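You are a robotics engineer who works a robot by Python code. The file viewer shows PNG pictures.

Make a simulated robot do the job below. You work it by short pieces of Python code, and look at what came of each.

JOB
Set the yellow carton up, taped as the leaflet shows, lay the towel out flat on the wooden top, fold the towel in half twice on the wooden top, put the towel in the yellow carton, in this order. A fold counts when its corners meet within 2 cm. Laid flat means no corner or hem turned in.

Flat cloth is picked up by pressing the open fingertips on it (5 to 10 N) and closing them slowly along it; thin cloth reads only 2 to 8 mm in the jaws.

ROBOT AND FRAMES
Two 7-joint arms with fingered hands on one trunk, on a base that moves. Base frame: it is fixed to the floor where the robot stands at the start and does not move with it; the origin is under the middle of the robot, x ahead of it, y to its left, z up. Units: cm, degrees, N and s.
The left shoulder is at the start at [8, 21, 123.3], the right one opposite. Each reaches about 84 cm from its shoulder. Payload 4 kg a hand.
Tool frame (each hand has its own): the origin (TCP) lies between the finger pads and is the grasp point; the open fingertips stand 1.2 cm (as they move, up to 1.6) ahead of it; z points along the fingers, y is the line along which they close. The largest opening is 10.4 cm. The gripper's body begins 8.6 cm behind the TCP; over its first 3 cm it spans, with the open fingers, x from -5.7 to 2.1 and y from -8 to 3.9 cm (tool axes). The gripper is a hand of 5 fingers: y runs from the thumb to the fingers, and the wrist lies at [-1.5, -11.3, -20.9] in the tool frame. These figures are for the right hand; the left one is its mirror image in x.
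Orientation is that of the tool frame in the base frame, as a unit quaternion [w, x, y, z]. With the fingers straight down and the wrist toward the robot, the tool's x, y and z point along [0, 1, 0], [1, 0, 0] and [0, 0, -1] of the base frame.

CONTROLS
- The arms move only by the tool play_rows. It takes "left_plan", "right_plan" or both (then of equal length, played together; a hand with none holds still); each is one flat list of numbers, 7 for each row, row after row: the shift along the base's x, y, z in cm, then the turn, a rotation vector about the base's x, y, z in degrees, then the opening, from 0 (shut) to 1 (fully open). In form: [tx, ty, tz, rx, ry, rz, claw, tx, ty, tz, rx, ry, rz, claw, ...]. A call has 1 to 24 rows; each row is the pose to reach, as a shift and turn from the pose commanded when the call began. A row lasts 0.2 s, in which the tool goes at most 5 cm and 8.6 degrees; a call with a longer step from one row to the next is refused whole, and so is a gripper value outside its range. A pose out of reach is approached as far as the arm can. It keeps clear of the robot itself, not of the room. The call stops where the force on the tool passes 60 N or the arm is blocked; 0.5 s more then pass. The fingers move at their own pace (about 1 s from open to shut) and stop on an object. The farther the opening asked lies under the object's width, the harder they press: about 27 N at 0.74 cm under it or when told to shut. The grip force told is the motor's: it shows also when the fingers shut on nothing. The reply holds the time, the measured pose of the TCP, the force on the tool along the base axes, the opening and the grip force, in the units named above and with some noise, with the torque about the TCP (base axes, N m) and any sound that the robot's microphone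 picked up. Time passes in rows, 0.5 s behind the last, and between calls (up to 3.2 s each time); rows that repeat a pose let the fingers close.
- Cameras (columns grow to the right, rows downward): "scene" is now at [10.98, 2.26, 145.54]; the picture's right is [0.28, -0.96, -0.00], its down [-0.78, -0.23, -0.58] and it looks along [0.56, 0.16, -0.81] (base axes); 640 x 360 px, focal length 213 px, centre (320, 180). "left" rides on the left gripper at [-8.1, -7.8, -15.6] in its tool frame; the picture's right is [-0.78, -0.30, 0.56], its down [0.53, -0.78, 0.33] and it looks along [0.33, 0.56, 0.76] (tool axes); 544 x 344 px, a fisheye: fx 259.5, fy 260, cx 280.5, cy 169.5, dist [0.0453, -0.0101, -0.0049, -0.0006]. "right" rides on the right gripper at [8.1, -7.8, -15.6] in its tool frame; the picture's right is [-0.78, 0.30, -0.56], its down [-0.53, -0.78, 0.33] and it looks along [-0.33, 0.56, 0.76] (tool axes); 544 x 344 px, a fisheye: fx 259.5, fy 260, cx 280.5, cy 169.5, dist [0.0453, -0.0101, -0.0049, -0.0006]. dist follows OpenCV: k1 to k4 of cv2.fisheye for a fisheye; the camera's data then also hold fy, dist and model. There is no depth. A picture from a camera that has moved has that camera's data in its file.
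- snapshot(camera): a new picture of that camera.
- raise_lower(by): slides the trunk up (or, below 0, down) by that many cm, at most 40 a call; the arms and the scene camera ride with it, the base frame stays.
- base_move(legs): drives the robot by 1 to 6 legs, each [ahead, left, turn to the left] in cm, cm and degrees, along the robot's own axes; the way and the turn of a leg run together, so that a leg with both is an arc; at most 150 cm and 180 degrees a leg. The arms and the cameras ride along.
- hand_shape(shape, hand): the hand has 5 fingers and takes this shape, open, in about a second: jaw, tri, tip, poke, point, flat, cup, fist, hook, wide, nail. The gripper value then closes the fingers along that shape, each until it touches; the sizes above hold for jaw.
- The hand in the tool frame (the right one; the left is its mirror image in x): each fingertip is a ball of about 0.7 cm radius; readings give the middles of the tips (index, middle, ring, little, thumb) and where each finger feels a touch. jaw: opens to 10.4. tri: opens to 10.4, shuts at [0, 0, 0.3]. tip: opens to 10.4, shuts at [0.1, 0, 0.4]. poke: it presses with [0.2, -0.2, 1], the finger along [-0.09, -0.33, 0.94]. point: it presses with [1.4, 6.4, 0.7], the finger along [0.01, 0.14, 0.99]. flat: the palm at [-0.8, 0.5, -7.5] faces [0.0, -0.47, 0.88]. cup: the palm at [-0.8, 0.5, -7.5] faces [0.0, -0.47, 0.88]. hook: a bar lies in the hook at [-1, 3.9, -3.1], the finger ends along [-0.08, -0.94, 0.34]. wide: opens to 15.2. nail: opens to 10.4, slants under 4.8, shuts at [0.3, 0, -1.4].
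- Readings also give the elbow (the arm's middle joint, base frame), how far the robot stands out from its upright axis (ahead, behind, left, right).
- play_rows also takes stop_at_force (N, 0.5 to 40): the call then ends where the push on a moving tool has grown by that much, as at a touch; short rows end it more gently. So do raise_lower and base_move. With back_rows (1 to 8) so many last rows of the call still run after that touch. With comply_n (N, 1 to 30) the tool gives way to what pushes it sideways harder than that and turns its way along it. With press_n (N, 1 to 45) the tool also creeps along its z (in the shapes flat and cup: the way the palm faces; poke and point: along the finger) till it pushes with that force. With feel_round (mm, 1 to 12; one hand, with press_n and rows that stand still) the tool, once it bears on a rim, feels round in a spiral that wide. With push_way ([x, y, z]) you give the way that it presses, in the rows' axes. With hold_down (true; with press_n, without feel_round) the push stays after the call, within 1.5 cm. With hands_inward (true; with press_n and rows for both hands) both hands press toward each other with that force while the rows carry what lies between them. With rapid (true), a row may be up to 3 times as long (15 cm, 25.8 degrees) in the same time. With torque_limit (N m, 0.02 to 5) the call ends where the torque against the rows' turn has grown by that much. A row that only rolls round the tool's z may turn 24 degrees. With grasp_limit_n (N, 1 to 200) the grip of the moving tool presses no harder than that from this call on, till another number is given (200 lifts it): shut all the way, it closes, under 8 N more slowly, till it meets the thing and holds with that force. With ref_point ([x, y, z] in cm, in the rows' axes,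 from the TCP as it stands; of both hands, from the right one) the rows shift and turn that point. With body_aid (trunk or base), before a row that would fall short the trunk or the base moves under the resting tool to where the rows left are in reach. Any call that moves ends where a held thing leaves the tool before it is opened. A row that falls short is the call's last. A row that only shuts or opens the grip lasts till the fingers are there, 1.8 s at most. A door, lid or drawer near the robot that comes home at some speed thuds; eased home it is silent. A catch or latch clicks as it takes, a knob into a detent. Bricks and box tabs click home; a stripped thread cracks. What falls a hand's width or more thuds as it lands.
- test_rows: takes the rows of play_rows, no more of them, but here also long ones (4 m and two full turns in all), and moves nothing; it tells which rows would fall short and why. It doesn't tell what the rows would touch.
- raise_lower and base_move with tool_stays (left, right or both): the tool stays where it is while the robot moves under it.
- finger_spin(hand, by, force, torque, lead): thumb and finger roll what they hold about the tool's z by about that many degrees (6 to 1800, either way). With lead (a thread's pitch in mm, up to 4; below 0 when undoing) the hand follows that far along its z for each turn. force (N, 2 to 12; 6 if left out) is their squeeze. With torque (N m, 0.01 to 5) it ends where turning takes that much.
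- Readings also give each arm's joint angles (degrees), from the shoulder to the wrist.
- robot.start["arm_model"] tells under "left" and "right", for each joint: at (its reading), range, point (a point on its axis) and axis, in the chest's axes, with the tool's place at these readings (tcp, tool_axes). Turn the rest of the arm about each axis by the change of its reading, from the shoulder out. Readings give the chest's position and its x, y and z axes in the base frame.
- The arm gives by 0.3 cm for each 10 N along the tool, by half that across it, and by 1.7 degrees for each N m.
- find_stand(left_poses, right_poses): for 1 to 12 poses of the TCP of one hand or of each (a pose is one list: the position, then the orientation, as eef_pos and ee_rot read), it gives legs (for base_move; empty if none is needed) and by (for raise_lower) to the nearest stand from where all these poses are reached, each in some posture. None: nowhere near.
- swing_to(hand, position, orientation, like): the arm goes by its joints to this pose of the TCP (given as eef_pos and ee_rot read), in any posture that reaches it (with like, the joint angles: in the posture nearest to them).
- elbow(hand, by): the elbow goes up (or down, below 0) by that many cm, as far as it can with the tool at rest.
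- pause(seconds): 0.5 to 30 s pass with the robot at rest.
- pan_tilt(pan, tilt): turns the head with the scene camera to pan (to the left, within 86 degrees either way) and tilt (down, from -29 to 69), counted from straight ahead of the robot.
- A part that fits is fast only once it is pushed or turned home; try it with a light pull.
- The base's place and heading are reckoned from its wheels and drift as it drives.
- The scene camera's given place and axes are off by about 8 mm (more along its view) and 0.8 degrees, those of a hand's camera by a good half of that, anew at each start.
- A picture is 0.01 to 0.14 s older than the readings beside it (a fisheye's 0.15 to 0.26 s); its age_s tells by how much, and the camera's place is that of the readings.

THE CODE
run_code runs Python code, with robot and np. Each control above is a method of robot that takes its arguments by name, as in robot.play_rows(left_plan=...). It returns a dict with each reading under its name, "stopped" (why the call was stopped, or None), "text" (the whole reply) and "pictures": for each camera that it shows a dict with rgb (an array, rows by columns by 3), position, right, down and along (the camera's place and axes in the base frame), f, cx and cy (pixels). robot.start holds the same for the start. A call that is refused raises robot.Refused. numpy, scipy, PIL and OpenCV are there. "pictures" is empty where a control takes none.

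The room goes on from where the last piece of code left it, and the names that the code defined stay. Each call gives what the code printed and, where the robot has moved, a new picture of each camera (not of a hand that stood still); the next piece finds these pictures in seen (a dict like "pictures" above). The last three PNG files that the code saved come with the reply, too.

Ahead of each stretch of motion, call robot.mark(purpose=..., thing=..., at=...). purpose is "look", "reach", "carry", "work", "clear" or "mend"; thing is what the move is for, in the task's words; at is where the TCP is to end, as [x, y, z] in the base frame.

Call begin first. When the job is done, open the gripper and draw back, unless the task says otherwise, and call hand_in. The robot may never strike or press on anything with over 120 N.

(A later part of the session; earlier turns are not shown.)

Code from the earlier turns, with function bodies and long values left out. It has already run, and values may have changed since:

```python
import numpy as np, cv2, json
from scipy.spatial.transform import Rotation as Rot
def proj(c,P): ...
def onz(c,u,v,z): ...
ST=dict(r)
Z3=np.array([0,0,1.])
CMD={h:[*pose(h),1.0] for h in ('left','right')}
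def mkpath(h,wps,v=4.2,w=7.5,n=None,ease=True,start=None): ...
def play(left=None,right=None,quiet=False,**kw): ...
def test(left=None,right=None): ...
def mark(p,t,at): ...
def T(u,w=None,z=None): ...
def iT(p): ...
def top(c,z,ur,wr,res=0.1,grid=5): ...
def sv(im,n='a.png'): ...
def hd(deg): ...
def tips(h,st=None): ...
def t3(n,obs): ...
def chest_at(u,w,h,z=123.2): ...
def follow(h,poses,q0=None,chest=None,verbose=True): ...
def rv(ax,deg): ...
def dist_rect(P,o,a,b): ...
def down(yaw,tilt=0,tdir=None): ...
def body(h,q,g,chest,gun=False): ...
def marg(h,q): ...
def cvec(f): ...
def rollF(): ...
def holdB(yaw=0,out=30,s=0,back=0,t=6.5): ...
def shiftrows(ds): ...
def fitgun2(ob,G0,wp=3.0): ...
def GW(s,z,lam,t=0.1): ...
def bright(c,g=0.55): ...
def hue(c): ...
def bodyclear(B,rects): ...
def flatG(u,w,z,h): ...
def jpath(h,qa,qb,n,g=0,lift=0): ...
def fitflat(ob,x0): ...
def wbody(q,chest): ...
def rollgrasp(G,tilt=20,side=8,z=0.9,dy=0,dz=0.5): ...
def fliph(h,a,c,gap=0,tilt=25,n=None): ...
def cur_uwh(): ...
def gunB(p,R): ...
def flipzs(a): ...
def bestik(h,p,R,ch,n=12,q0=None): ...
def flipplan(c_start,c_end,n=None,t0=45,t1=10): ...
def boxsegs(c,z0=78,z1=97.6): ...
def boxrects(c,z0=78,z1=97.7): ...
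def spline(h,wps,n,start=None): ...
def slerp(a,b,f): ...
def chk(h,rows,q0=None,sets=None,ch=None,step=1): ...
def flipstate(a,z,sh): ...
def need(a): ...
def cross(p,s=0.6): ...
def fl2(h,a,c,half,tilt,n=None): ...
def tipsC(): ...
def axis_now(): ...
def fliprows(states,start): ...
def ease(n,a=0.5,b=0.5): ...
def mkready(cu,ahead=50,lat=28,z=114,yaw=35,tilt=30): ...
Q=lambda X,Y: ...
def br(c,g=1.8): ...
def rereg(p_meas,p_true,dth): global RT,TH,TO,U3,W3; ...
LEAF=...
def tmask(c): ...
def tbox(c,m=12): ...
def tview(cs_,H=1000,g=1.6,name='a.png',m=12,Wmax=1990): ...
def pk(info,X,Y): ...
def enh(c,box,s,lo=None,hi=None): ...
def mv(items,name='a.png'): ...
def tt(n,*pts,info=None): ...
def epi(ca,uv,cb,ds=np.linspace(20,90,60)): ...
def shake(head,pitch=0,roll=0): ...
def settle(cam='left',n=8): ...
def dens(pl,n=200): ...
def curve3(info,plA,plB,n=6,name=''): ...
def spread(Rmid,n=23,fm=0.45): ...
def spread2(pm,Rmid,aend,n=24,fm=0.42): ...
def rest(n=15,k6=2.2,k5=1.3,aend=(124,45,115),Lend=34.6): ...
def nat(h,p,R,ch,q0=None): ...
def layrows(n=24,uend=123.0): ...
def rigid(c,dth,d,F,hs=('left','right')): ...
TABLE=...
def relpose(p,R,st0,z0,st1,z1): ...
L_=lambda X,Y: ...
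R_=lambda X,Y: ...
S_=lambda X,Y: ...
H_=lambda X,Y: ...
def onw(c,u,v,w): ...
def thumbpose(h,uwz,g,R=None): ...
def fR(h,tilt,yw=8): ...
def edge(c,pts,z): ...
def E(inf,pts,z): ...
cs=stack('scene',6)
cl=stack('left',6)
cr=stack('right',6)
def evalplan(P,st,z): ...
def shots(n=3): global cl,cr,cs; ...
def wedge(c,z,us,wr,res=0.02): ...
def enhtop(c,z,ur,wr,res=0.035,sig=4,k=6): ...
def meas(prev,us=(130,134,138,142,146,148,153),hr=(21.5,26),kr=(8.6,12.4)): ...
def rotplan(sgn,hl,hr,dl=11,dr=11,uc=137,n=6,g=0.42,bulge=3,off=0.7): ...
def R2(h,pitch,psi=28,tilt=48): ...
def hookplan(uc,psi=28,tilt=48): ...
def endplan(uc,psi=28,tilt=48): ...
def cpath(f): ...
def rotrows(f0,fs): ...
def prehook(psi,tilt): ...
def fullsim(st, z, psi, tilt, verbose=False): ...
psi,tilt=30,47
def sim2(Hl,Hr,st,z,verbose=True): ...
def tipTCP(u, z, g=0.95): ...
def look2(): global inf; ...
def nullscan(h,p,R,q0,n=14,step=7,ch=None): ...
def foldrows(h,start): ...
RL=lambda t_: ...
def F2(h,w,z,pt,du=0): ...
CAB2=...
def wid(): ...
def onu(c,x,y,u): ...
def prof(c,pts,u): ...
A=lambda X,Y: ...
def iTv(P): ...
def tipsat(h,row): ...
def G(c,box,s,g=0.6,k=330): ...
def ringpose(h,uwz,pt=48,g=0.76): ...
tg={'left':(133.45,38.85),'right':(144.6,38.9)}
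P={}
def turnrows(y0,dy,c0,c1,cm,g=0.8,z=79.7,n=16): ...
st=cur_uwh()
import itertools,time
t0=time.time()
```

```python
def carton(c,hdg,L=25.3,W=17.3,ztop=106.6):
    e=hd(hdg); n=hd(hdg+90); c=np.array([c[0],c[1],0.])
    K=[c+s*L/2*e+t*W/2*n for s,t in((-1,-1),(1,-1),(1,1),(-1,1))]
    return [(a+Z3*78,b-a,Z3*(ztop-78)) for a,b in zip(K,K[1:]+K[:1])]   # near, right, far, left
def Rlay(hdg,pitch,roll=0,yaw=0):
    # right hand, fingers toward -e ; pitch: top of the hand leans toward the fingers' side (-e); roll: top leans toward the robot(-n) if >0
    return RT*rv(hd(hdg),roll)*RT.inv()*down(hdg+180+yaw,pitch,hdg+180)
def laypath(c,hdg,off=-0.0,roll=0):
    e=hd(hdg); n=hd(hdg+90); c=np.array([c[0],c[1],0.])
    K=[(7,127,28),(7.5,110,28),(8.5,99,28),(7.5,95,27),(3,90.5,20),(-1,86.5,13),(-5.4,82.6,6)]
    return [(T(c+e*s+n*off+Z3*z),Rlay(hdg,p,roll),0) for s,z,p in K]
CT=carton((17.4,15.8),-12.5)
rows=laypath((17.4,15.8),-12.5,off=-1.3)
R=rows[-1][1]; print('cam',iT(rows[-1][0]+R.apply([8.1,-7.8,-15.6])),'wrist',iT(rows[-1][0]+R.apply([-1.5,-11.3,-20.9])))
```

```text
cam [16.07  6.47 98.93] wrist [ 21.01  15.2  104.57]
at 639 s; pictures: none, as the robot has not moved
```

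```python
rows=laypath((17.4,15.8),-12.5,off=1.5)
def parts(h,q,g,ch,rects):
    B=body(h,q,g,ch); P=iTv(B[:,:3]); d=np.min([dist_rect(P,*r_) for r_ in rects],0)-B[:,3]
    return dict(fing=d[:20].min(),thumb=d[20:25].min(),body=d[25:27].min(),wrist=d[27],cam=d[28],arm=d[29:].min())
for st in [(14,-25,-12),(5,-26,-12),(14,-23,15),(22,-22,30),(10,-24,25),(20,-20,10)]:
  for zc in (138,146):
    ch=chest_at(*st,z=zc); q,ep,pt=nat('right',rows[0][0],rows[0][1],ch,[30,60,-70,70,40,-50,-60])
    o=follow('right',[r_[:2] for r_ in rows],q,ch,verbose=False)
    D=[parts('right',x[0],0,ch,CT) for x in o]
    print(st,zc,'ep %.1f'%max(x[1] for x in o),'marg',[round(marg('right',x[0])) for x in o],{k:round(min(d[k] for d in D),1) for k in D[0]},o[-1][0].round(0),'elb',iT(o[-1][3][3]).round(0))
```

```text
(14, -25, -12) 138 ep 0.0 marg [5, 27, 39, 44, 54, 57, 43] {'fing': np.float64(1.5), 'thumb': np.float64(2.5), 'body': np.float64(1.4), 'wrist': np.float64(0.2), 'cam': np.float64(-0.8), 'arm': np.float64(-2.8)} [ -3.  44. -80.  45.  76. -42. -52.] elb [ 41.  -2. 116.]
(14, -25, -12) 146 ep 0.0 marg [10, 32, 45, 51, 51, 37, 10] {'fing': np.float64(1.5), 'thumb': np.float64(2.5), 'body': np.float64(1.4), 'wrist': np.float64(0.2), 'cam': np.float64(-0.8), 'arm': np.float64(0.2)} [-26.  41. -49.  12.  83. -37. -83.] elb [ 33.  -3. 123.]
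(5, -26, -12) 138 ep 0.0 marg [5, 27, 39, 44, 52, 57, 47] {'fing': np.float64(1.5), 'thumb': np.float64(2.5), 'body': np.float64(1.4), 'wrist': np.float64(0.2), 'cam': np.float64(-0.8), 'arm': np.float64(-2.8)} [ 12.  43. -83.  49.  79. -47. -64.] elb [ 37.  -5. 116.]
(5, -26, -12) 146 ep 0.0 marg [10, 32, 45, 50, 53, 40, 18] {'fing': np.float64(1.5), 'thumb': np.float64(2.5), 'body': np.float64(1.4), 'wrist': np.float64(0.2), 'cam': np.float64(-0.8), 'arm': np.float64(0.2)} [ -7.  40. -66.  20.  91. -42. -88.] elb [ 31.  -4. 123.]
(14, -23, 15) 138 ep 0.0 marg [8, 31, 37, 33, 33, 33, 37] {'fing': np.float64(1.5), 'thumb': np.float64(2.5), 'body': np.float64(1.4), 'wrist': np.float64(0.1), 'cam': np.float64(-0.7), 'arm': np.float64(-2.6)} [  54.   39. -110.   76.   57.  -38.  -31.] elb [ 46.   4. 115.]
(14, -23, 15) 146 ep 0.0 marg [12, 35, 31, 30, 32, 36, 46] {'fing': np.float64(1.5), 'thumb': np.float64(2.5), 'body': np.float64(1.4), 'wrist': np.float64(0.2), 'cam': np.float64(-0.8), 'arm': np.float64(-1.2)} [  46.   30. -101.   56.   65.  -31.  -50.] elb [ 42.   2. 120.]
(22, -22, 30) 138 ep 0.0 marg [8, 23, 31, 27, 26, 26, 29] {'fing': np.float64(1.5), 'thumb': np.float64(2.5), 'body': np.float64(1.4), 'wrist': np.float64(0.1), 'cam': np.float64(-0.7), 'arm': np.float64(-2.2)} [  63.   41. -118.   81.   43.  -34.   -6.] elb [ 49.  11. 116.]
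(22, -22, 30) 146 ep 0.0 marg [12, 29, 24, 22, 23, 26, 33] {'fing': np.float64(1.5), 'thumb': np.float64(2.5), 'body': np.float64(1.4), 'wrist': np.float64(0.2), 'cam': np.float64(-0.8), 'arm': np.float64(-1.3)} [  56.   32. -114.   62.   50.  -24.  -20.] elb [ 45.   9. 121.]
(10, -24, 25) 138 ep 0.0 marg [7, 20, 17, 18, 20, 22, 25] {'fing': np.float64(1.5), 'thumb': np.float64(2.5), 'body': np.float64(1.4), 'wrist': np.float64(0.1), 'cam': np.float64(-0.7), 'arm': np.float64(-2.3)} [  81.   43. -122.   82.   62.  -36.  -39.] elb [ 44.   3. 117.]
(10, -24, 25) 146 ep 0.0 marg [10, 17, 15, 17, 21, 23, 29] {'fing': np.float64(1.5), 'thumb': np.float64(2.5), 'body': np.float64(1.4), 'wrist': np.float64(0.1), 'cam': np.float64(-0.7), 'arm': np.float64(-0.7)} [  76.   34. -118.   63.   71.  -30.  -57.] elb [ 40.   2. 122.]
(20, -20, 10) 138 ep 0.0 marg [9, 32, 38, 35, 35, 36, 41] {'fing': np.float64(1.5), 'thumb': np.float64(2.5), 'body': np.float64(1.4), 'wrist': np.float64(0.2), 'cam': np.float64(-0.8), 'arm': np.float64(-2.3)} [  31.   40. -106.   72.   51.  -35.  -14.] elb [ 48.   9. 116.]
(20, -20, 10) 146 ep 0.0 marg [11, 35, 34, 33, 36, 41, 49] {'fing': np.float64(1.5), 'thumb': np.float64(2.5), 'body': np.float64(1.4), 'wrist': np.float64(0.2), 'cam': np.float64(-0.8), 'arm': np.float64(-1.3)} [ 21.  32. -97.  51.  60. -26. -32.] elb [ 44.   7. 121.]
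at 639 s; pictures: none, as the robot has not moved
```

```python
def armsd(oL,oR,gL,gR,ch=None):
    return [round(float((np.linalg.norm(a[:,None,:3]-b[None,:,:3],axis=2)-a[:,None,3]-b[None,:,3]).min()),1) for a,b in ((body('left',x[0],gL,ch),body('right',y[0],gR,ch)) for x,y in zip(oL,oR))]
pL,RL,_=CMD['left']; pR,RR,_=CMD['right']
n=14
L=spline('left',[(pL+[0,0,3.5],RL,0.78),(T(135.5,31,88),slerp(RL,down(120),0.4) if False else Rot.from_rotvec((down(120)*RL.inv()).as_rotvec()*0.35)*RL,0.8),(T(139.8,29.0,91),down(120),0.85)],n)
Rr=spline('right',[(pR+[0,0,3.5]+RT.apply([0.3,0,0]),RR,0.78),(T(150,29,92),Rot.from_rotvec((down(105,35,285)*RR.inv()).as_rotvec()*0.35)*RR,0.85),(T(162,23,101),down(105,35,285),1.0)],n)
oL=chk('left',L,sets={'leaf':LEAF,'tab':TABLE}); oR=chk('right',Rr,sets={'cab':CAB2,'tab':TABLE}); print(armsd(oL,oR,.8,.8)); print(iT(oR[-1][3][3]),iT(oR[-1][3][5]))
t=test(L,Rr)
sv(cv2.resize(cs['rgb'],None,fx=2,fy=2),'a.png')
```

```text
left max step 2.4 6.0
right max step 2.6 4.0
left ep 0.0 marg [41, 45, 50, 55, 54, 53, 53, 48, 43, 39, 35, 32, 30, 29] q [-16.  77. -80.  42.  37. -86.  90.]
    leaf [3.2, 3.3, 3.9, 4.9, 6.1, 7.5, 8.1, 8.6, 8.9, 9.4, 10.4, 11.7, 13.1, 13.9]
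    tab [1.8, 4.3, 6.0, 7.2, 8.0, 8.6, 9.2, 9.7, 10.1, 10.5, 10.9, 11.4, 11.7, 11.8]
right ep 0.0 marg [42, 46, 52, 59, 65, 62, 56, 51, 46, 42, 37, 33, 30, 28] q [ 79.  45. -71. 105.  57. -42. -10.]
    cab [12.4, 11.9, 10.6, 8.5, 6.1, 3.7, 1.5, -0.2, -1.2, -1.8, -2.2, -2.3, -2.2, -1.9]
    tab [1.7, 4.1, 6.3, 8.1, 9.6, 10.9, 12.1, 13.3, 14.3, 15.4, 16.4, 17.4, 18.1, 18.5]
[3.0, 3.3, 4.2, 4.4, 4.1, 4.4, 5.4, 6.7, 6.7, 6.4, 6.2, 6.0, 6.1, 6.2]
[173.95 -23.65  98.27] [168.95   2.81 111.64]
every row is in reach
left fingertips at the last pose, as now bent (base frame): [[189.2, 7.5, 90.5], [187.5, 6.9, 90.5], [186.0, 6.4, 90.9], [184.7, 5.9, 92.3], [191.7, -1.7, 90.6]]
right fingertips at the last pose, as now bent (base frame): [[210.0, -3.5, 103.3], [211.7, -3.3, 103.4], [213.4, -3.5, 103.7], [214.9, -4.2, 105.0], [211.0, -11.2, 98.0]]
at 639 s; pictures: scene, a.png
```

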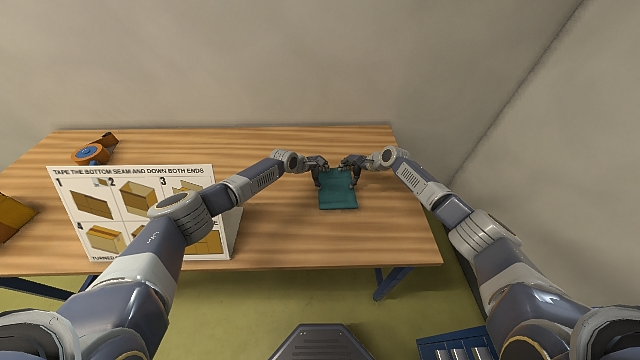

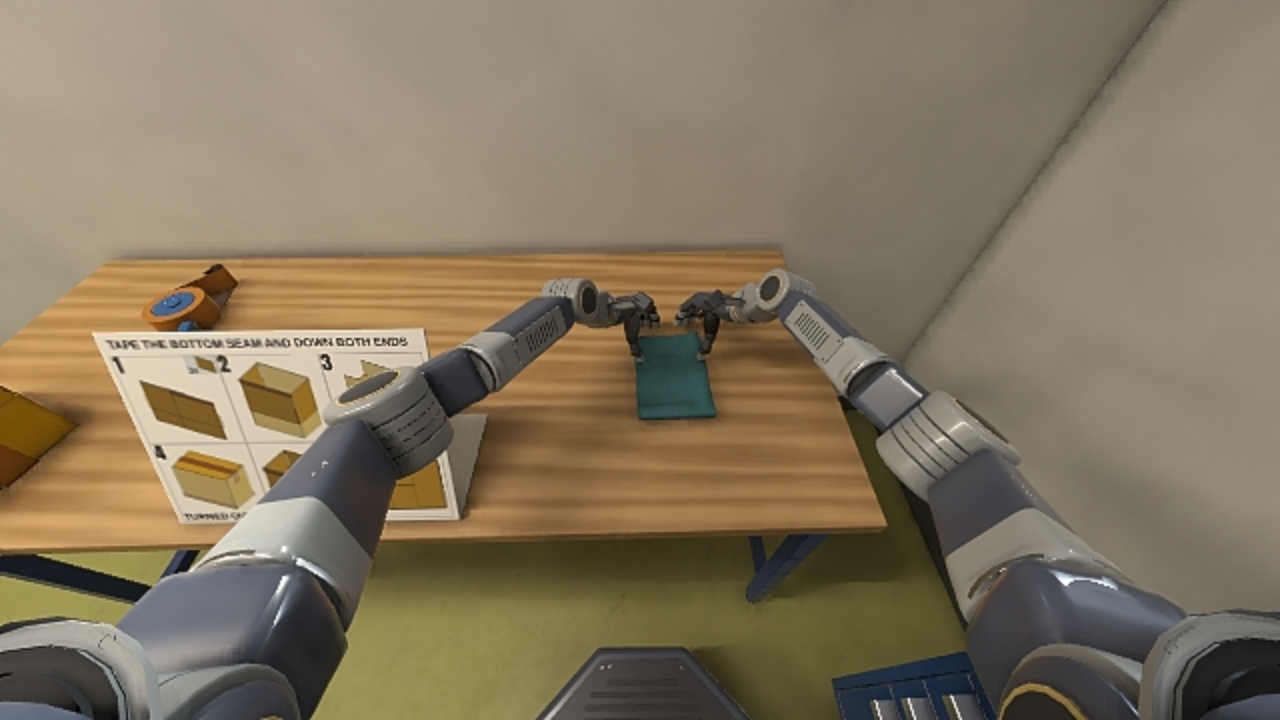

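```python
print([iT(onz(cs,x,y,0)).round(1) for x,y in ((440,215),(460,268),(483,322))])
Rp_=down(125,20,305)
Rr=spline('right',[(pR+[0,0,3.5]+RT.apply([0.3,0,0]),RR,0.78),(T(150,34.5,90),Rot.from_rotvec((Rp_*RR.inv()).as_rotvec()*0.4)*RR,0.85),(T(160,37,96),Rp_,1.0)],n)
oL=chk('left',L,sets={'leaf':LEAF,'tab':TABLE}); oR=chk('right',Rr,sets={'cab':CAB2,'tab':TABLE}); print(armsd(oL,oR,.8,.8)); print(iT(oR[-1][3][3]),iT(oR[-1][3][5]))
# the turn that follows
def rigid1(row,c,dth,d):
    p,R,g=row; cw=T(c[0],c[1],p[2]); return (cw+rv(Z3,dth).apply(p-cw)+RT.apply([d[0],d[1],0]),rv(Z3,dth)*R,g)
r0=(T(139.8,29.3,79.8),down(120),0.85)
TR=[rigid1(r0,(139.05,29.3),-180*f,(-3*f,-15.5*min(1,f*1.2))) for f in np.linspace(0,1,13)]+[rigid1(r0,(139.05,29.3),-180,(-3,-22.1))]
oT=chk('left',TR,q0=oL[-1][0],sets={'leaf':LEAF}); print(armsd(oT,[oR[-1]]*len(oT),.85,1))
t=test(L[1::3]+TR,Rr[1::3])
```

```text
[array([225.9,  61.4,   0. ]), array([223.4,  21.8,   0. ]), array([223. ,  -7.6,   0. ])]
right max step 2.1 3.2
left ep 0.0 marg [41, 45, 50, 55, 54, 53, 53, 48, 43, 39, 35, 32, 30, 29] q [-16.  77. -80.  42.  37. -86.  90.]
    leaf [3.2, 3.3, 3.9, 4.9, 6.1, 7.5, 8.1, 8.6, 8.9, 9.4, 10.4, 11.7, 13.1, 13.9]
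    tab [1.8, 4.3, 6.0, 7.2, 8.0, 8.6, 9.2, 9.7, 10.1, 10.5, 10.9, 11.4, 11.7, 11.8]
right ep 0.0 marg [41, 44, 47, 49, 51, 53, 54, 54, 54, 53, 52, 50, 49, 48] q [ 40.  65. -54.  50.  86. -54. -47.]
    cab [12.3, 12.1, 11.7, 11.1, 10.4, 9.7, 9.0, 8.5, 8.2, 7.9, 7.8, 7.8, 7.8, 7.9]
    tab [1.4, 3.3, 5.1, 6.7, 7.9, 9.0, 9.9, 10.8, 11.7, 12.5, 13.2, 14.0, 14.5, 14.8]
[2.9, 3.2, 3.9, 4.2, 3.7, 3.4, 3.3, 3.3, 3.5, 3.7, 4.1, 4.6, 5.0, 5.3]
[171.88  -6.29 106.2 ] [171.45  23.26 111.79]
left ep 0.0 marg [24, 43, 51, 58, 56, 54, 52, 54, 59, 52, 43, 33, 24, 28] q [   8.   60.  -83.   58.   98.  -87. -102.]
    leaf [15.7, 11.2, 8.9, 8.2, 7.8, 7.2, 6.3, 5.6, 5.1, 5.1, 5.6, 6.8, 8.5, 7.4]
[10.0, 11.3, 13.2, 16.1, 19.5, 22.2, 23.0, 23.1, 23.5, 24.2, 24.3, 24.1, 22.4, 22.6]
every row is in reach
left fingertips at the last pose, as now bent (base frame): [[182.3, -22.2, 79.3], [184.0, -21.7, 79.3], [185.5, -21.2, 79.7], [186.8, -20.6, 81.1], [179.8, -13.1, 79.4]]
right fingertips at the last pose, as now bent (base frame): [[209.3, 10.5, 97.2], [210.9, 11.2, 97.2], [212.5, 11.8, 97.6], [214.0, 12.0, 99.0], [213.4, 2.6, 94.1]]
at 639 s; pictures: scene
```

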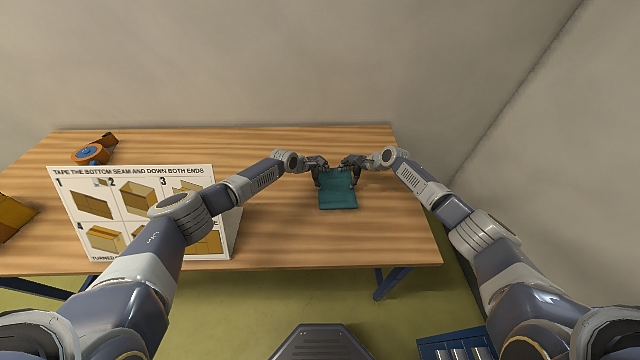

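```python
mark('clear','towel, hands off the fold',L[-1][0])
r=play(L,Rr)
shots(5)
print(ST['right_elbow'] if 'right_elbow' in ST else [k for k in ST if 'elbow' in k])
im=np.hstack([top(br(cr),79.0,(128,150),(15,45),0.04,5),top(br(cl),79.0,(128,150),(15,45),0.04,5),top(br(cs),79.0,(128,150),(15,45),0.04,5)]); sv(im,'b.png')
```

```text
> left joints allow a turn about the tool's z of: [120.0, -20.0]
  > right joints allow a turn about the tool's z of: [150.0, -40.0]
  > stops so far: 2, the hardest at 90 N
left p [190.11   2.86  90.89] err [-0.08  0.   -0.11] rerr 0.5 F [0.8, -0.1, -0.2] w 8.72 gf 0.1 q [-14.7, 80.3, -87.6, 42.6, 44.8, -84.8, 92.2]
right p [211.9    6.5   95.88] err [ 0.32 -0.13 -0.12] rerr 0.2 F [-0.3, -0.4, 0.1] w 10.18 gf 0.0 q [41.4, 66.3, -57.6, 51.3, 89.3, -52.7, -46.7]
[215.03, -38.86, 106.72]
at 643 s; pictures: scene, right, left, b.png
```

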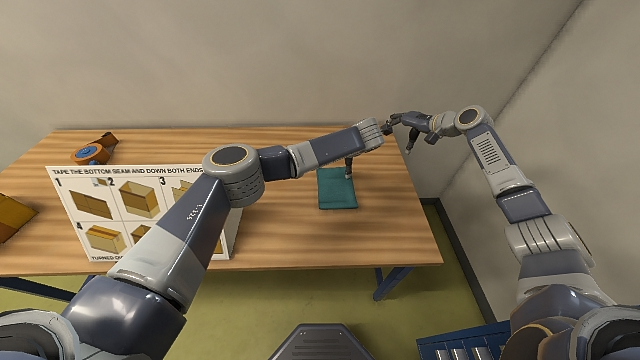

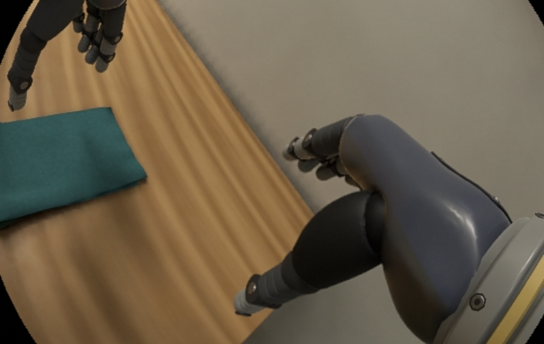

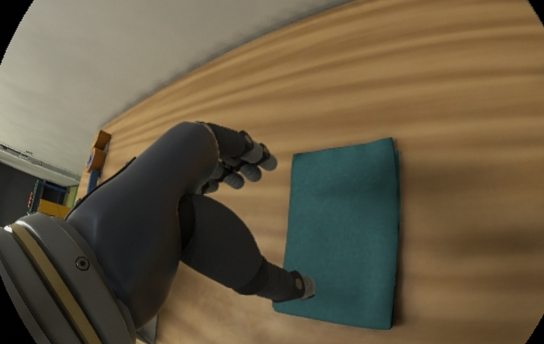

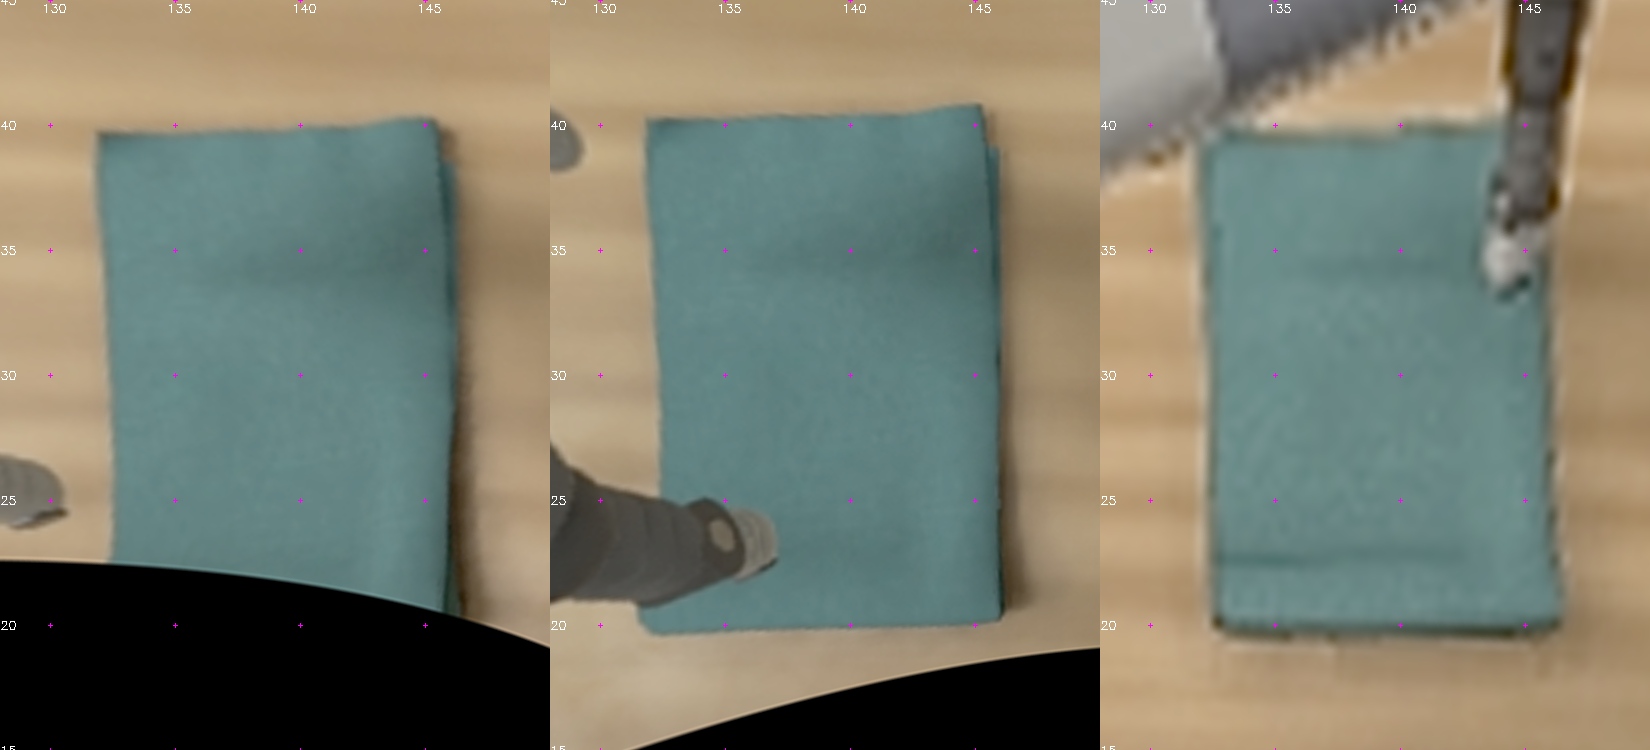

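```python
bx=[(cr,(92,92,132,132),11),(cl,(277,138,317,178),11),(cr,(122,160,162,200),11),(cl,(373,126,413,166),11)]
info=[];x=0;ims=[]
for c,b,s in bx:
    im=G(c,b,s,0.8,420); ims.append(im); info.append((c,b,s,x)); x+=im.shape[1]
sv(np.hstack(ims),'a.png')
print(iT(cr['position']),iT(cl['position']))
```

```text
[160.69  22.77 107.51] [150.49  27.08 106.34]
at 643 s; pictures: a.png
```

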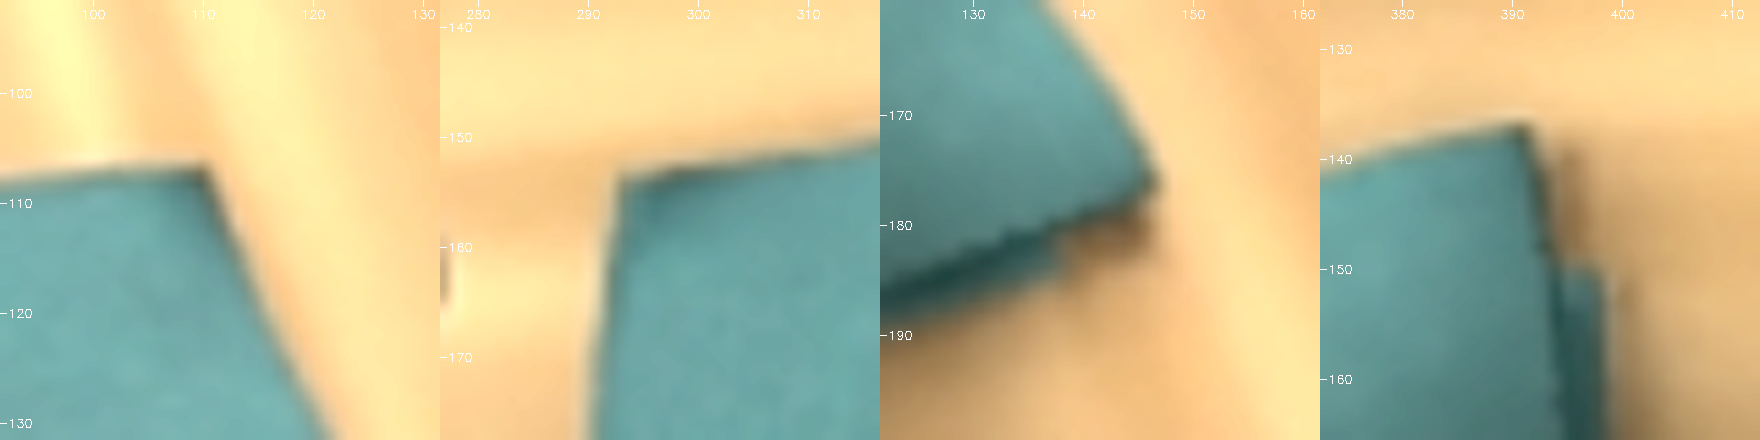

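```python
t3('top left',[pk(info,208,168),pk(info,620,175)])
t3('top right',[pk(info,1160,185),pk(info,1530,122)])
t3('low right',[pk(info,1066,272),pk(info,1604,272)])
for z in (78.4,78.8,79.2,79.6,80.0):
    print(z,'TL',E(info,[(208,168),(620,175)],z),'TR',E(info,[(1160,185),(1530,122)],z),'LR',E(info,[(1066,272),(1604,272)],z))
```

```text
top left [131.47  40.29  78.52] [0.23, 0.23]
top right [145.1   40.87  78.47] [0.25, 0.25]
low right [145.78  39.21  78.18] [0.23, 0.23]
78.4 TL [[131.3, 40.1], [131.4, 40.6]] TR [[145.1, 40.6], [145.1, 41.2]] LR [[145.9, 38.8], [145.9, 39.3]]
78.8 TL [[131.7, 39.9], [131.7, 40.4]] TR [[145.3, 40.4], [145.2, 41.0]] LR [[146.1, 38.6], [145.9, 39.2]]
79.2 TL [[132.1, 39.6], [132.0, 40.2]] TR [[145.5, 40.1], [145.3, 40.8]] LR [[146.3, 38.4], [146.0, 39.0]]
79.6 TL [[132.5, 39.4], [132.2, 40.0]] TR [[145.7, 39.9], [145.4, 40.6]] LR [[146.5, 38.2], [146.1, 38.8]]
80.0 TL [[132.9, 39.2], [132.5, 39.8]] TR [[145.9, 39.6], [145.4, 40.4]] LR [[146.7, 38.0], [146.1, 38.6]]
at 643 s; pictures: none, as the robot has not moved
```

```python
r0=(T(139.8,29.5,79.45),down(120),0.85)
mark('reach','towel',r0[0])
L=mkpath('left',[r0],n=6); 
L=[(CMD['left'][0]+(r0[0]-CMD['left'][0])*f,r0[1],0.85) for f in (0.15,0.42,0.68,0.86,0.96,1.0)]
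r=play(L)
print(iTv(tips('left')).round(1).tolist())
r=play([L[-1]]*4,press_n=3)
print(iTv(tips('left')).round(1).tolist(), ST.get('left_touch'), [k for k in ST if 'touch' in k])
```

```text
> left joints allow a turn about the tool's z of: [70.0, -10.0]
  > stops so far: 2, the hardest at 90 N
left p [190.15   3.48  79.54] err [-0.14  0.13  0.09] rerr 0.2 F [-1.0, -1.1, 4.8] w 8.67 gf 0.0 q [-22.9, 69.2, -88.0, 24.4, 40.1, -69.6, 93.2]
[[137.6, 34.3, 79.1], [136.1, 33.4, 79.0], [134.6, 32.6, 79.5], [133.4, 31.9, 81.1], [142.2, 25.1, 79.2]]
  > left_mean force: [-0.04, -0.96, 3.64]
  > right_mean force: [0.13, 0.07, 0.05]
  > left joints allow a turn about the tool's z of: [110.0, -10.0]
  > stops so far: 2, the hardest at 90 N
left p [190.27   3.49  79.54] err [0. 0. 0.] rerr 0.0 F [0.0, -1.6, 3.2] w 8.72 gf 0.1 q [-23.0, 69.3, -88.0, 24.1, 40.2, -69.6, 93.1]
[[137.7, 34.4, 79.1], [136.2, 33.5, 79.1], [134.7, 32.7, 79.5], [133.5, 31.9, 81.1], [142.4, 25.2, 79.2]] [None, None, None, None, [0.39, -2.64, 1.15]] ['left_touch', 'right_touch']
at 646 s; pictures: scene, left
```

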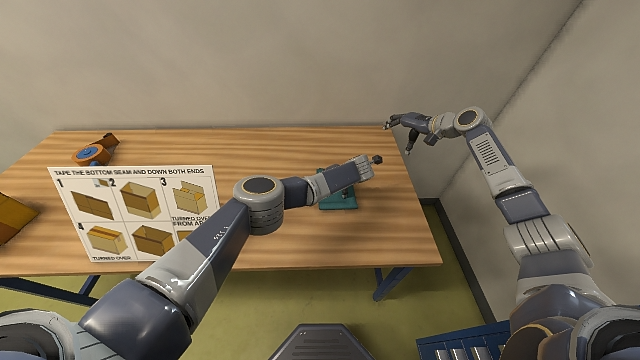

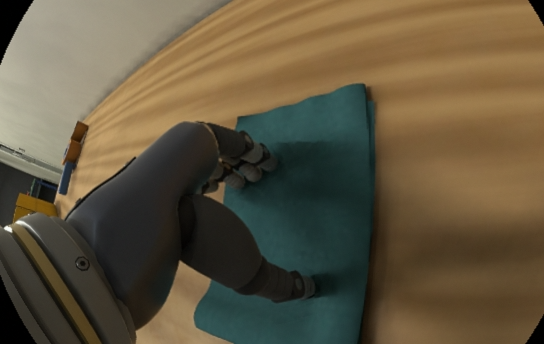

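```python
print([k for k in ST if 'torque' in k], ST.get('left_contact_torque'))
def tiltabout(row,pt,axis,deg):
    p,R,g=row; Q=rv(axis,deg); return (pt+Q.apply(p-pt),Q*R,g)
th=tips('left')[4]; ax=np.cross(Z3,RT.apply(hd(125)))
row=tiltabout(CMD['left'],th,ax,1.2)
print(tipsat('left',row).round(2).tolist(),tipsat('left',CMD['left']).round(2).tolist())
mark('work','towel, turn it on the top',T(136,14,79.5))
r=play([row]*4,press_n=5)
print(iTv(tips('left')).round(2).tolist(), ST.get('left_touch'), {k:ST[k] for k in ST if 'torque' in k})
```

```text
['left_wrist_torque', 'right_wrist_torque'] None
[[137.71, 34.37, 78.99], [136.24, 33.51, 78.91], [134.73, 32.77, 79.31], [133.52, 31.86, 81.11], [142.36, 25.12, 79.34]] [[137.71, 34.37, 79.2], [136.24, 33.52, 79.12], [134.73, 32.76, 79.53], [133.54, 31.83, 81.33], [142.36, 25.12, 79.34]]
  > left_mean force: [0.36, -1.69, 6.13]
  > right_mean force: [0.19, 0.19, 0.23]
  > left joints allow a turn about the tool's z of: [110.0, -10.0]
  > stops so far: 2, the hardest at 90 N
left p [190.11   3.54  79.52] err [0. 0. 0.] rerr 0.0 F [-0.3, -1.3, 6.9] w 8.74 gf 0.1 q [-22.8, 69.4, -87.5, 24.1, 40.6, -69.4, 92.6]
[[137.53, 34.37, 79.07], [136.08, 33.57, 79.07], [134.57, 32.7, 79.43], [133.35, 31.93, 81.03], [142.2, 25.18, 79.28]] [None, None, None, None, [0.39, -2.64, 1.15]] {'left_wrist_torque': [0.29, 0.17, 0.04], 'right_wrist_torque': [-0.02, 0.0, 0.0]}
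at 647 s; pictures: scene
```

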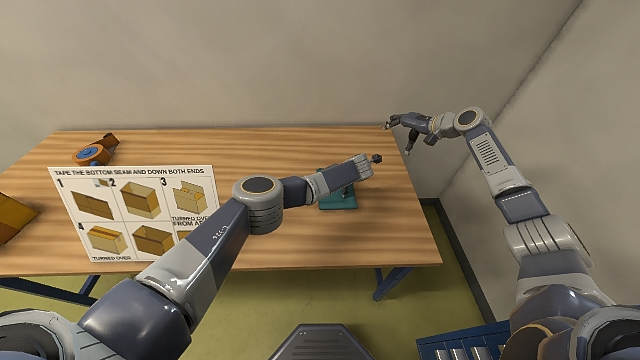

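```python
for k in ('left_touch','right_touch'): ST.pop(k,None)
mf=tips('left')[1]
row=tiltabout(CMD['left'],mf,ax,-1.7)
r=play([row]*4,press_n=5)
print(iTv(tips('left')).round(2).tolist(), r.get('left_touch'), r['left_wrist_torque'])
def loadc(r,h):
    F=np.array(r.get(h+'_mean force',r[h+'_contact_force'])); t=np.array(r[h+'_wrist_torque']); return RT.inv().apply([-t[1]/F[2]*100,t[0]/F[2]*100,0])[:2].round(1)
print(loadc(r,'left'))
```

```text
> left_mean force: [-0.31, -1.25, 4.54]
  > right_mean force: [0.39, -0.17, -0.12]
  > left joints allow a turn about the tool's z of: [70.0, -10.0]
  > stops so far: 2, the hardest at 90 N
left p [190.21   3.49  79.37] err [0. 0. 0.] rerr 0.0 F [-0.7, -1.2, 4.9] w 8.69 gf 0.1 q [-23.2, 69.1, -88.0, 24.0, 39.7, -69.6, 93.5]
[[137.62, 34.35, 79.02], [136.17, 33.54, 79.04], [134.67, 32.66, 79.41], [133.48, 31.86, 81.01], [142.31, 25.16, 79.02]] None [0.12, 0.08, 0.02]
[-2.3  2.2]
at 648 s; pictures: scene
```

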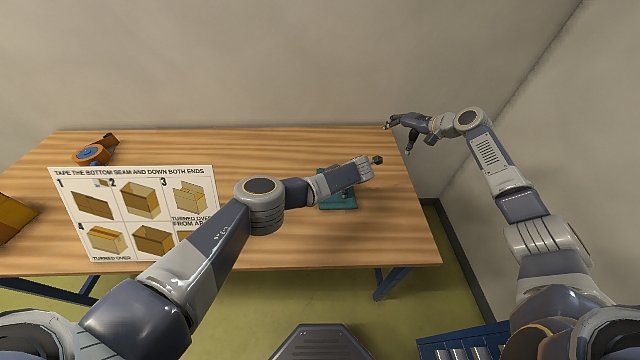

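```python
rs=tiltabout(CMD['left'],tips('left')[1],ax,-0.25)
C0=(139.05,29.5)
def turnrow(f,base=None):
    b=base or rs; return rigid1(b,C0,-180*f,(-3*f,-15.5*min(1,f*1.15)))
L=[turnrow(f) for f in np.cumsum([3,6,7.5,7.5,7.5,7.5,7.5,7.5,6])/180]
r=play(L,press_n=4)
print(iTv(tips('left')).round(2).tolist(), r.get('left_touch'), r['left_wrist_torque'],loadc(r,'left'))
shots(3)
im=np.hstack([top(br(cr),79.0,(122,154),(6,42),0.05,5),top(br(cl),79.0,(122,154),(6,42),0.05,5),top(br(cs),79.0,(122,154),(6,42),0.05,5)]); sv(im,'b.png')
```

```text
> left joints allow a turn about the tool's z of: [20.0, -100.0]
  > stops so far: 2, the hardest at 90 N
left p [187.73  -2.77  79.55] err [0. 0. 0.] rerr 0.0 F [-0.1, 1.1, 3.5] w 7.87 gf 0.8 q [10.7, 66.0, -99.2, 68.4, 40.7, -44.9, 49.9]
[[141.26, 26.6, 79.2], [139.95, 27.63, 79.2], [138.14, 27.97, 79.57], [136.86, 28.78, 80.91], [136.26, 19.03, 79.23]] None [0.0, 0.02, 0.02] [-0.6 -0.1]
at 650 s; pictures: scene, left, b.png
```

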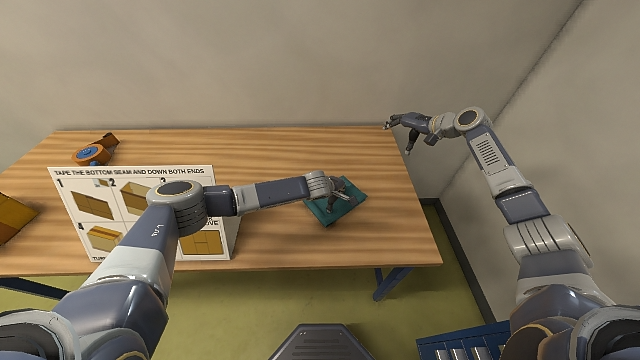

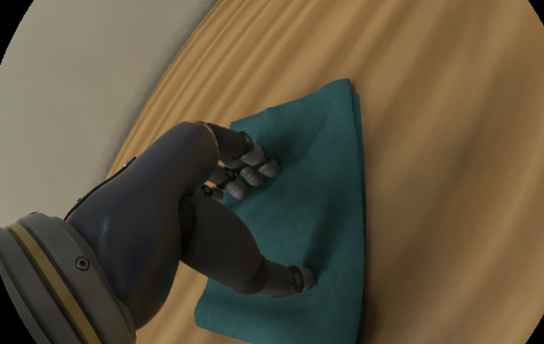

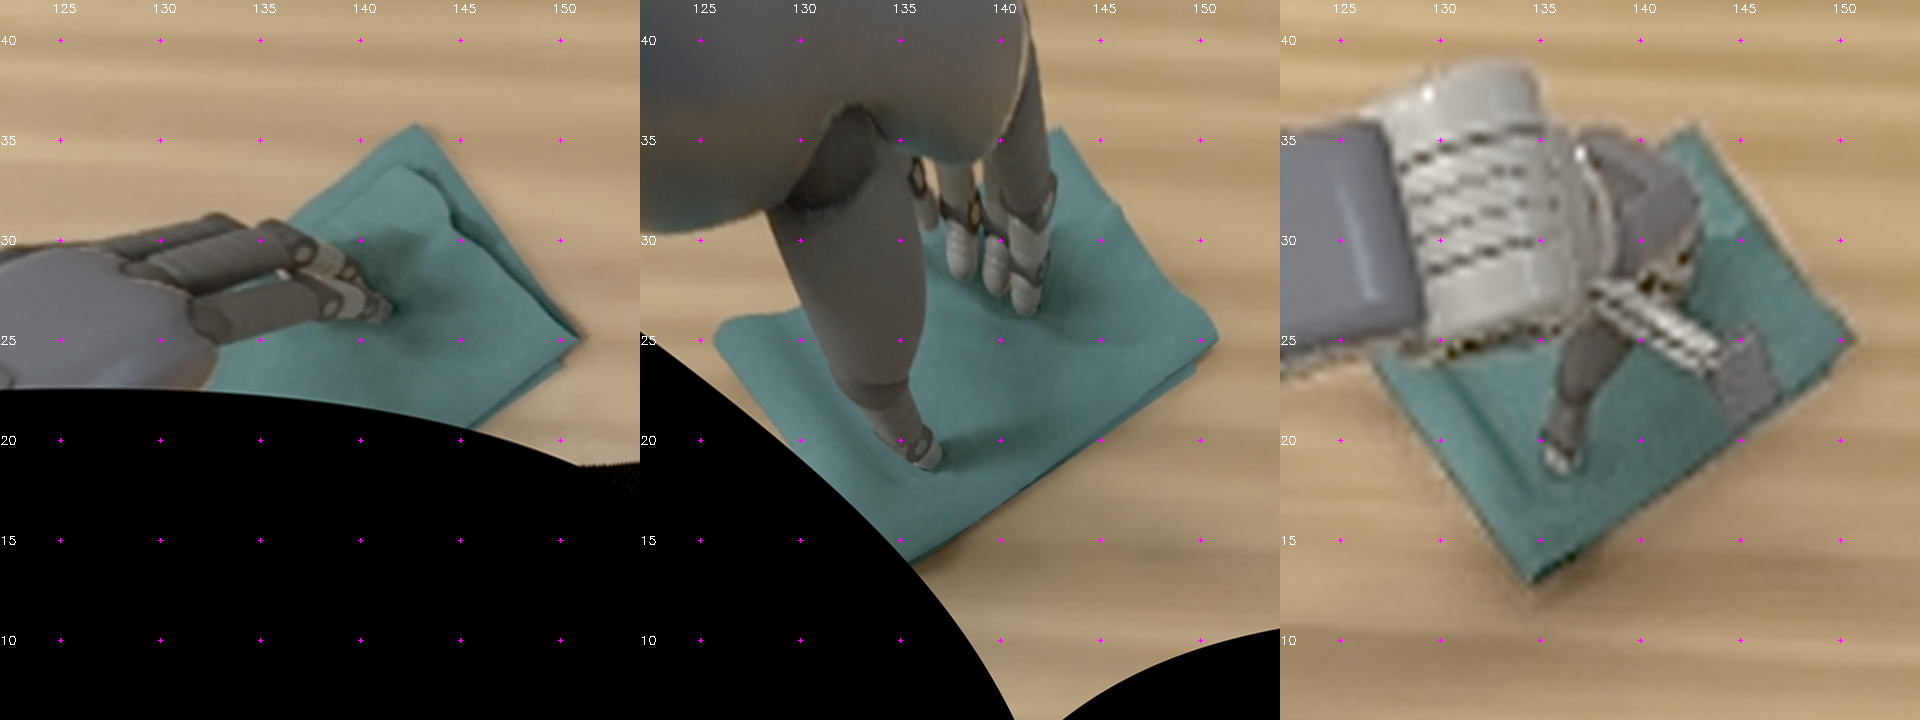

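```python
shots(6)
uv=proj(cr,np.array([T(143,34,79),T(150,25,79)])); print(uv)
sv(np.hstack([G(cr,(0,70,150,230),6,0.8,420),G(cl,(215,60,385,220),6,0.8,420)]),'a.png')
print(ST['left_fingertips'],CMD['left'][2],ST['left_gripper_width'])
print(r['text'])
```

```text
[[ 98.2  171.99]
 [ 48.59 246.69]]
[[-0.59, 4.48, 0.39], [1.06, 4.73, 0.41], [2.8, 4.13, 0.04], [4.32, 4.21, -1.29], [0.0, -4.57, 0.27]] 0.85 7.87
t: 650.2
left_eef_pos: [187.73, -2.77, 79.55]
left_ee_rot: [-0.001, 0.353, 0.936, 0.006]
left_contact_force: [-0.1, 1.1, 3.5]
left_wrist_torque: [0.0, 0.02, 0.02]
left_gripper_width: 7.87
left_grip_force: 0.8
left_shape: jaw
left_fingertips: [[-0.59, 4.48, 0.39], [1.06, 4.73, 0.41], [2.8, 4.13, 0.04], [4.32, 4.21, -1.29], [0.0, -4.57, 0.27]]
left_joint angles: [10.7, 66.0, -99.2, 68.4, 40.7, -44.9, 49.9]
left_elbow: [150.35, -16.03, 108.02]
right_eef_pos: [211.96, 6.56, 95.83]
right_ee_rot: [-0.035, -0.198, 0.965, 0.17]
right_contact_force: [-0.6, -0.6, 0.0]
right_wrist_torque: [0.01, 0.04, -0.01]
right_gripper_width: 10.18
right_grip_force: 0.1
right_shape: jaw
right_fingertips: [[0.63, 5.84, 0.32], [-1.06, 5.81, 0.45], [-2.84, 5.93, 0.06], [-4.27, 5.71, -1.85], [-0.01, -6.0, 0.18]]
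right_joint angles: [41.2, 65.9, -57.6, 50.9, 89.4, -52.5, -47.3]
right_elbow: [215.18, -38.96, 107.06]
left joints allow a turn about the tool's z of: [20.0, -100.0]
trunk travel left (down, up): [-57.4, 26.6]
robot x, y, heading: [169.63, -56.11, 76.9]
stands out: [78.0, 27.0, 34.6, 47.4]
chest position: [170.15, -56.05, 120.23]
chest axes: [[0.2237, 0.9747, -0.0031], [-0.9747, 0.2237, 0.0009], [0.0016, 0.0028, 1.0]]
head pan, tilt: [-0.1, 50.0]
stops so far: 2, the hardest at 90 N
at 650 s; pictures: a.png
```

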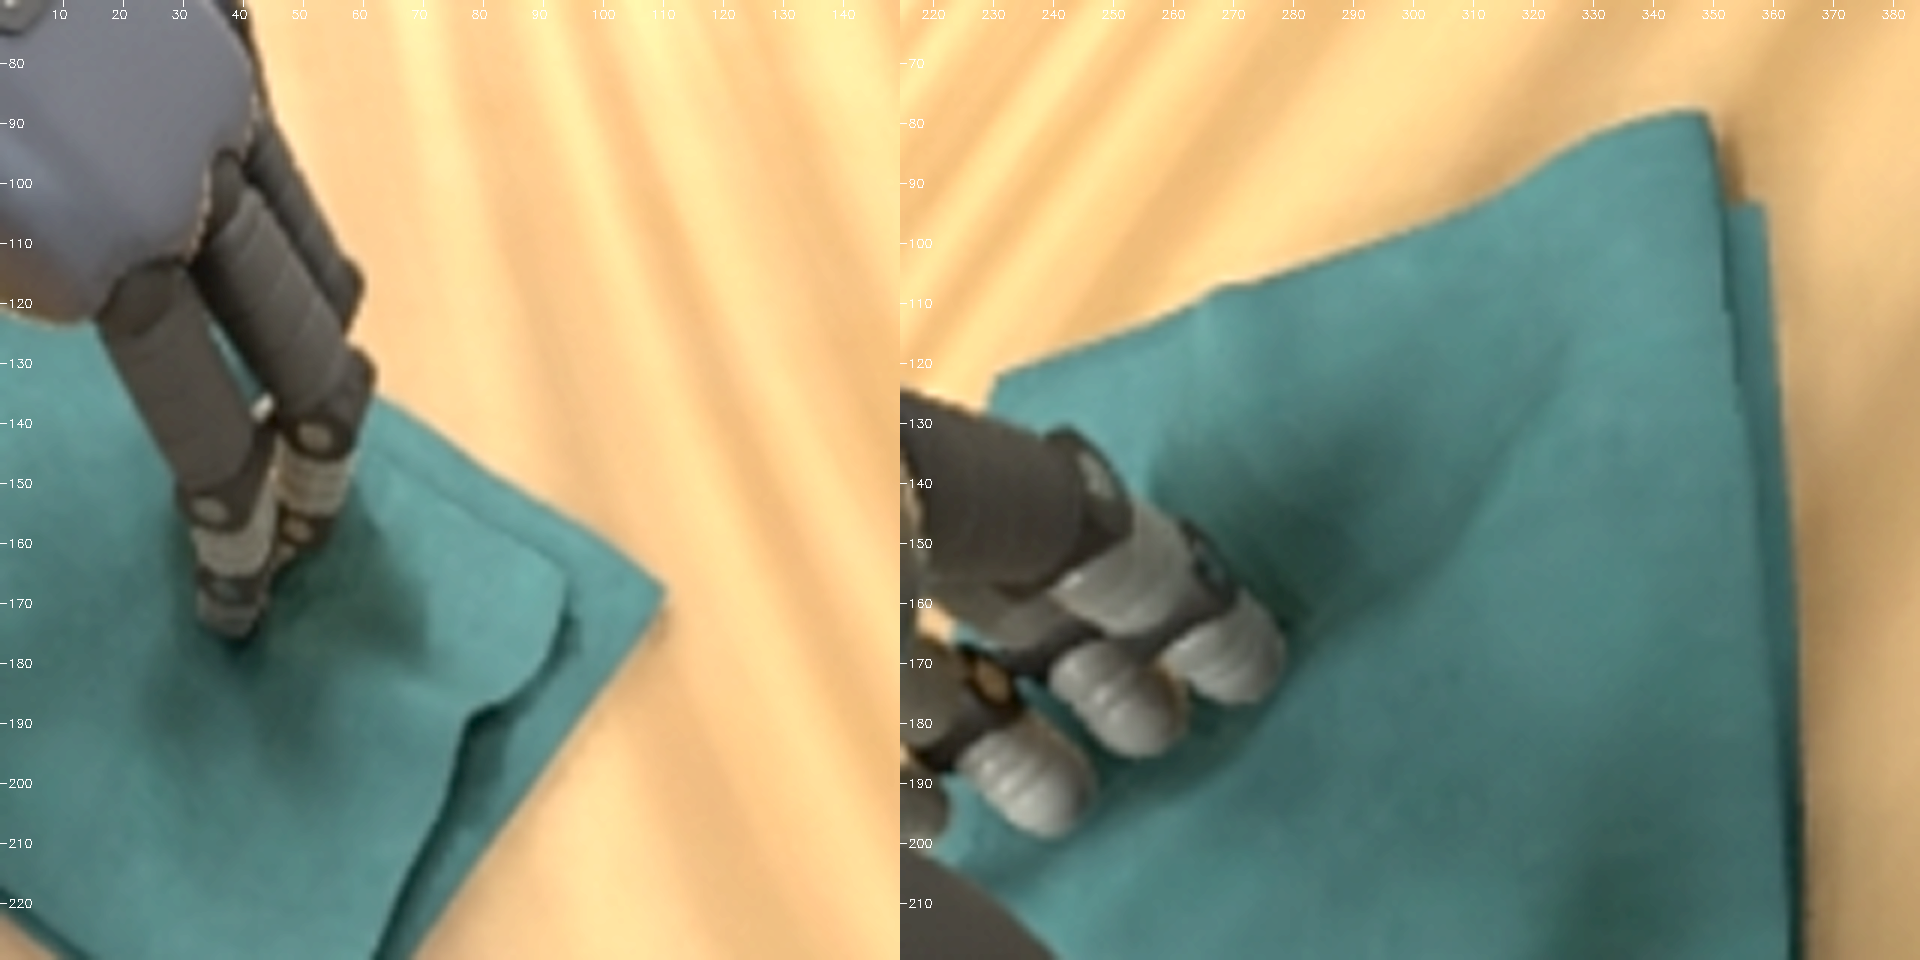

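```python
mark('mend','towel, smooth the top layer',CMD['left'][0])
p,R,g=CMD['left']
r=play([(p,R,g_) for g_ in (0.88,0.92,0.96,1.0,1.0)],press_n=3)
print(r['left_fingertips'],r['left_gripper_width'],loadc(r,'left'))
shots(5)
sv(np.hstack([G(cr,(0,90,150,270),5,0.8,420),top(br(cr),79.0,(128,154),(14,40),0.0289,5)[:900]]),'a.png')
```

```text
> left_mean force: [0.26, 0.03, 2.9]
  > right_mean force: [0.0, -0.09, -0.07]
  > left joints allow a turn about the tool's z of: [20.0, -100.0]
  > stops so far: 2, the hardest at 90 N
left p [187.51  -2.81  79.4 ] err [0. 0. 0.] rerr 0.0 F [0.7, -0.8, 3.4] w 10.0 gf 0.1 q [11.0, 65.8, -99.2, 68.6, 40.3, -44.7, 50.0]
[[-0.61, 5.85, 0.32], [1.12, 5.95, 0.36], [2.82, 6.02, 0.02], [4.3, 5.73, -1.91], [0.01, -5.99, 0.08]] 10.0 [3.  5.9]
at 657 s; pictures: scene, left, a.png
```

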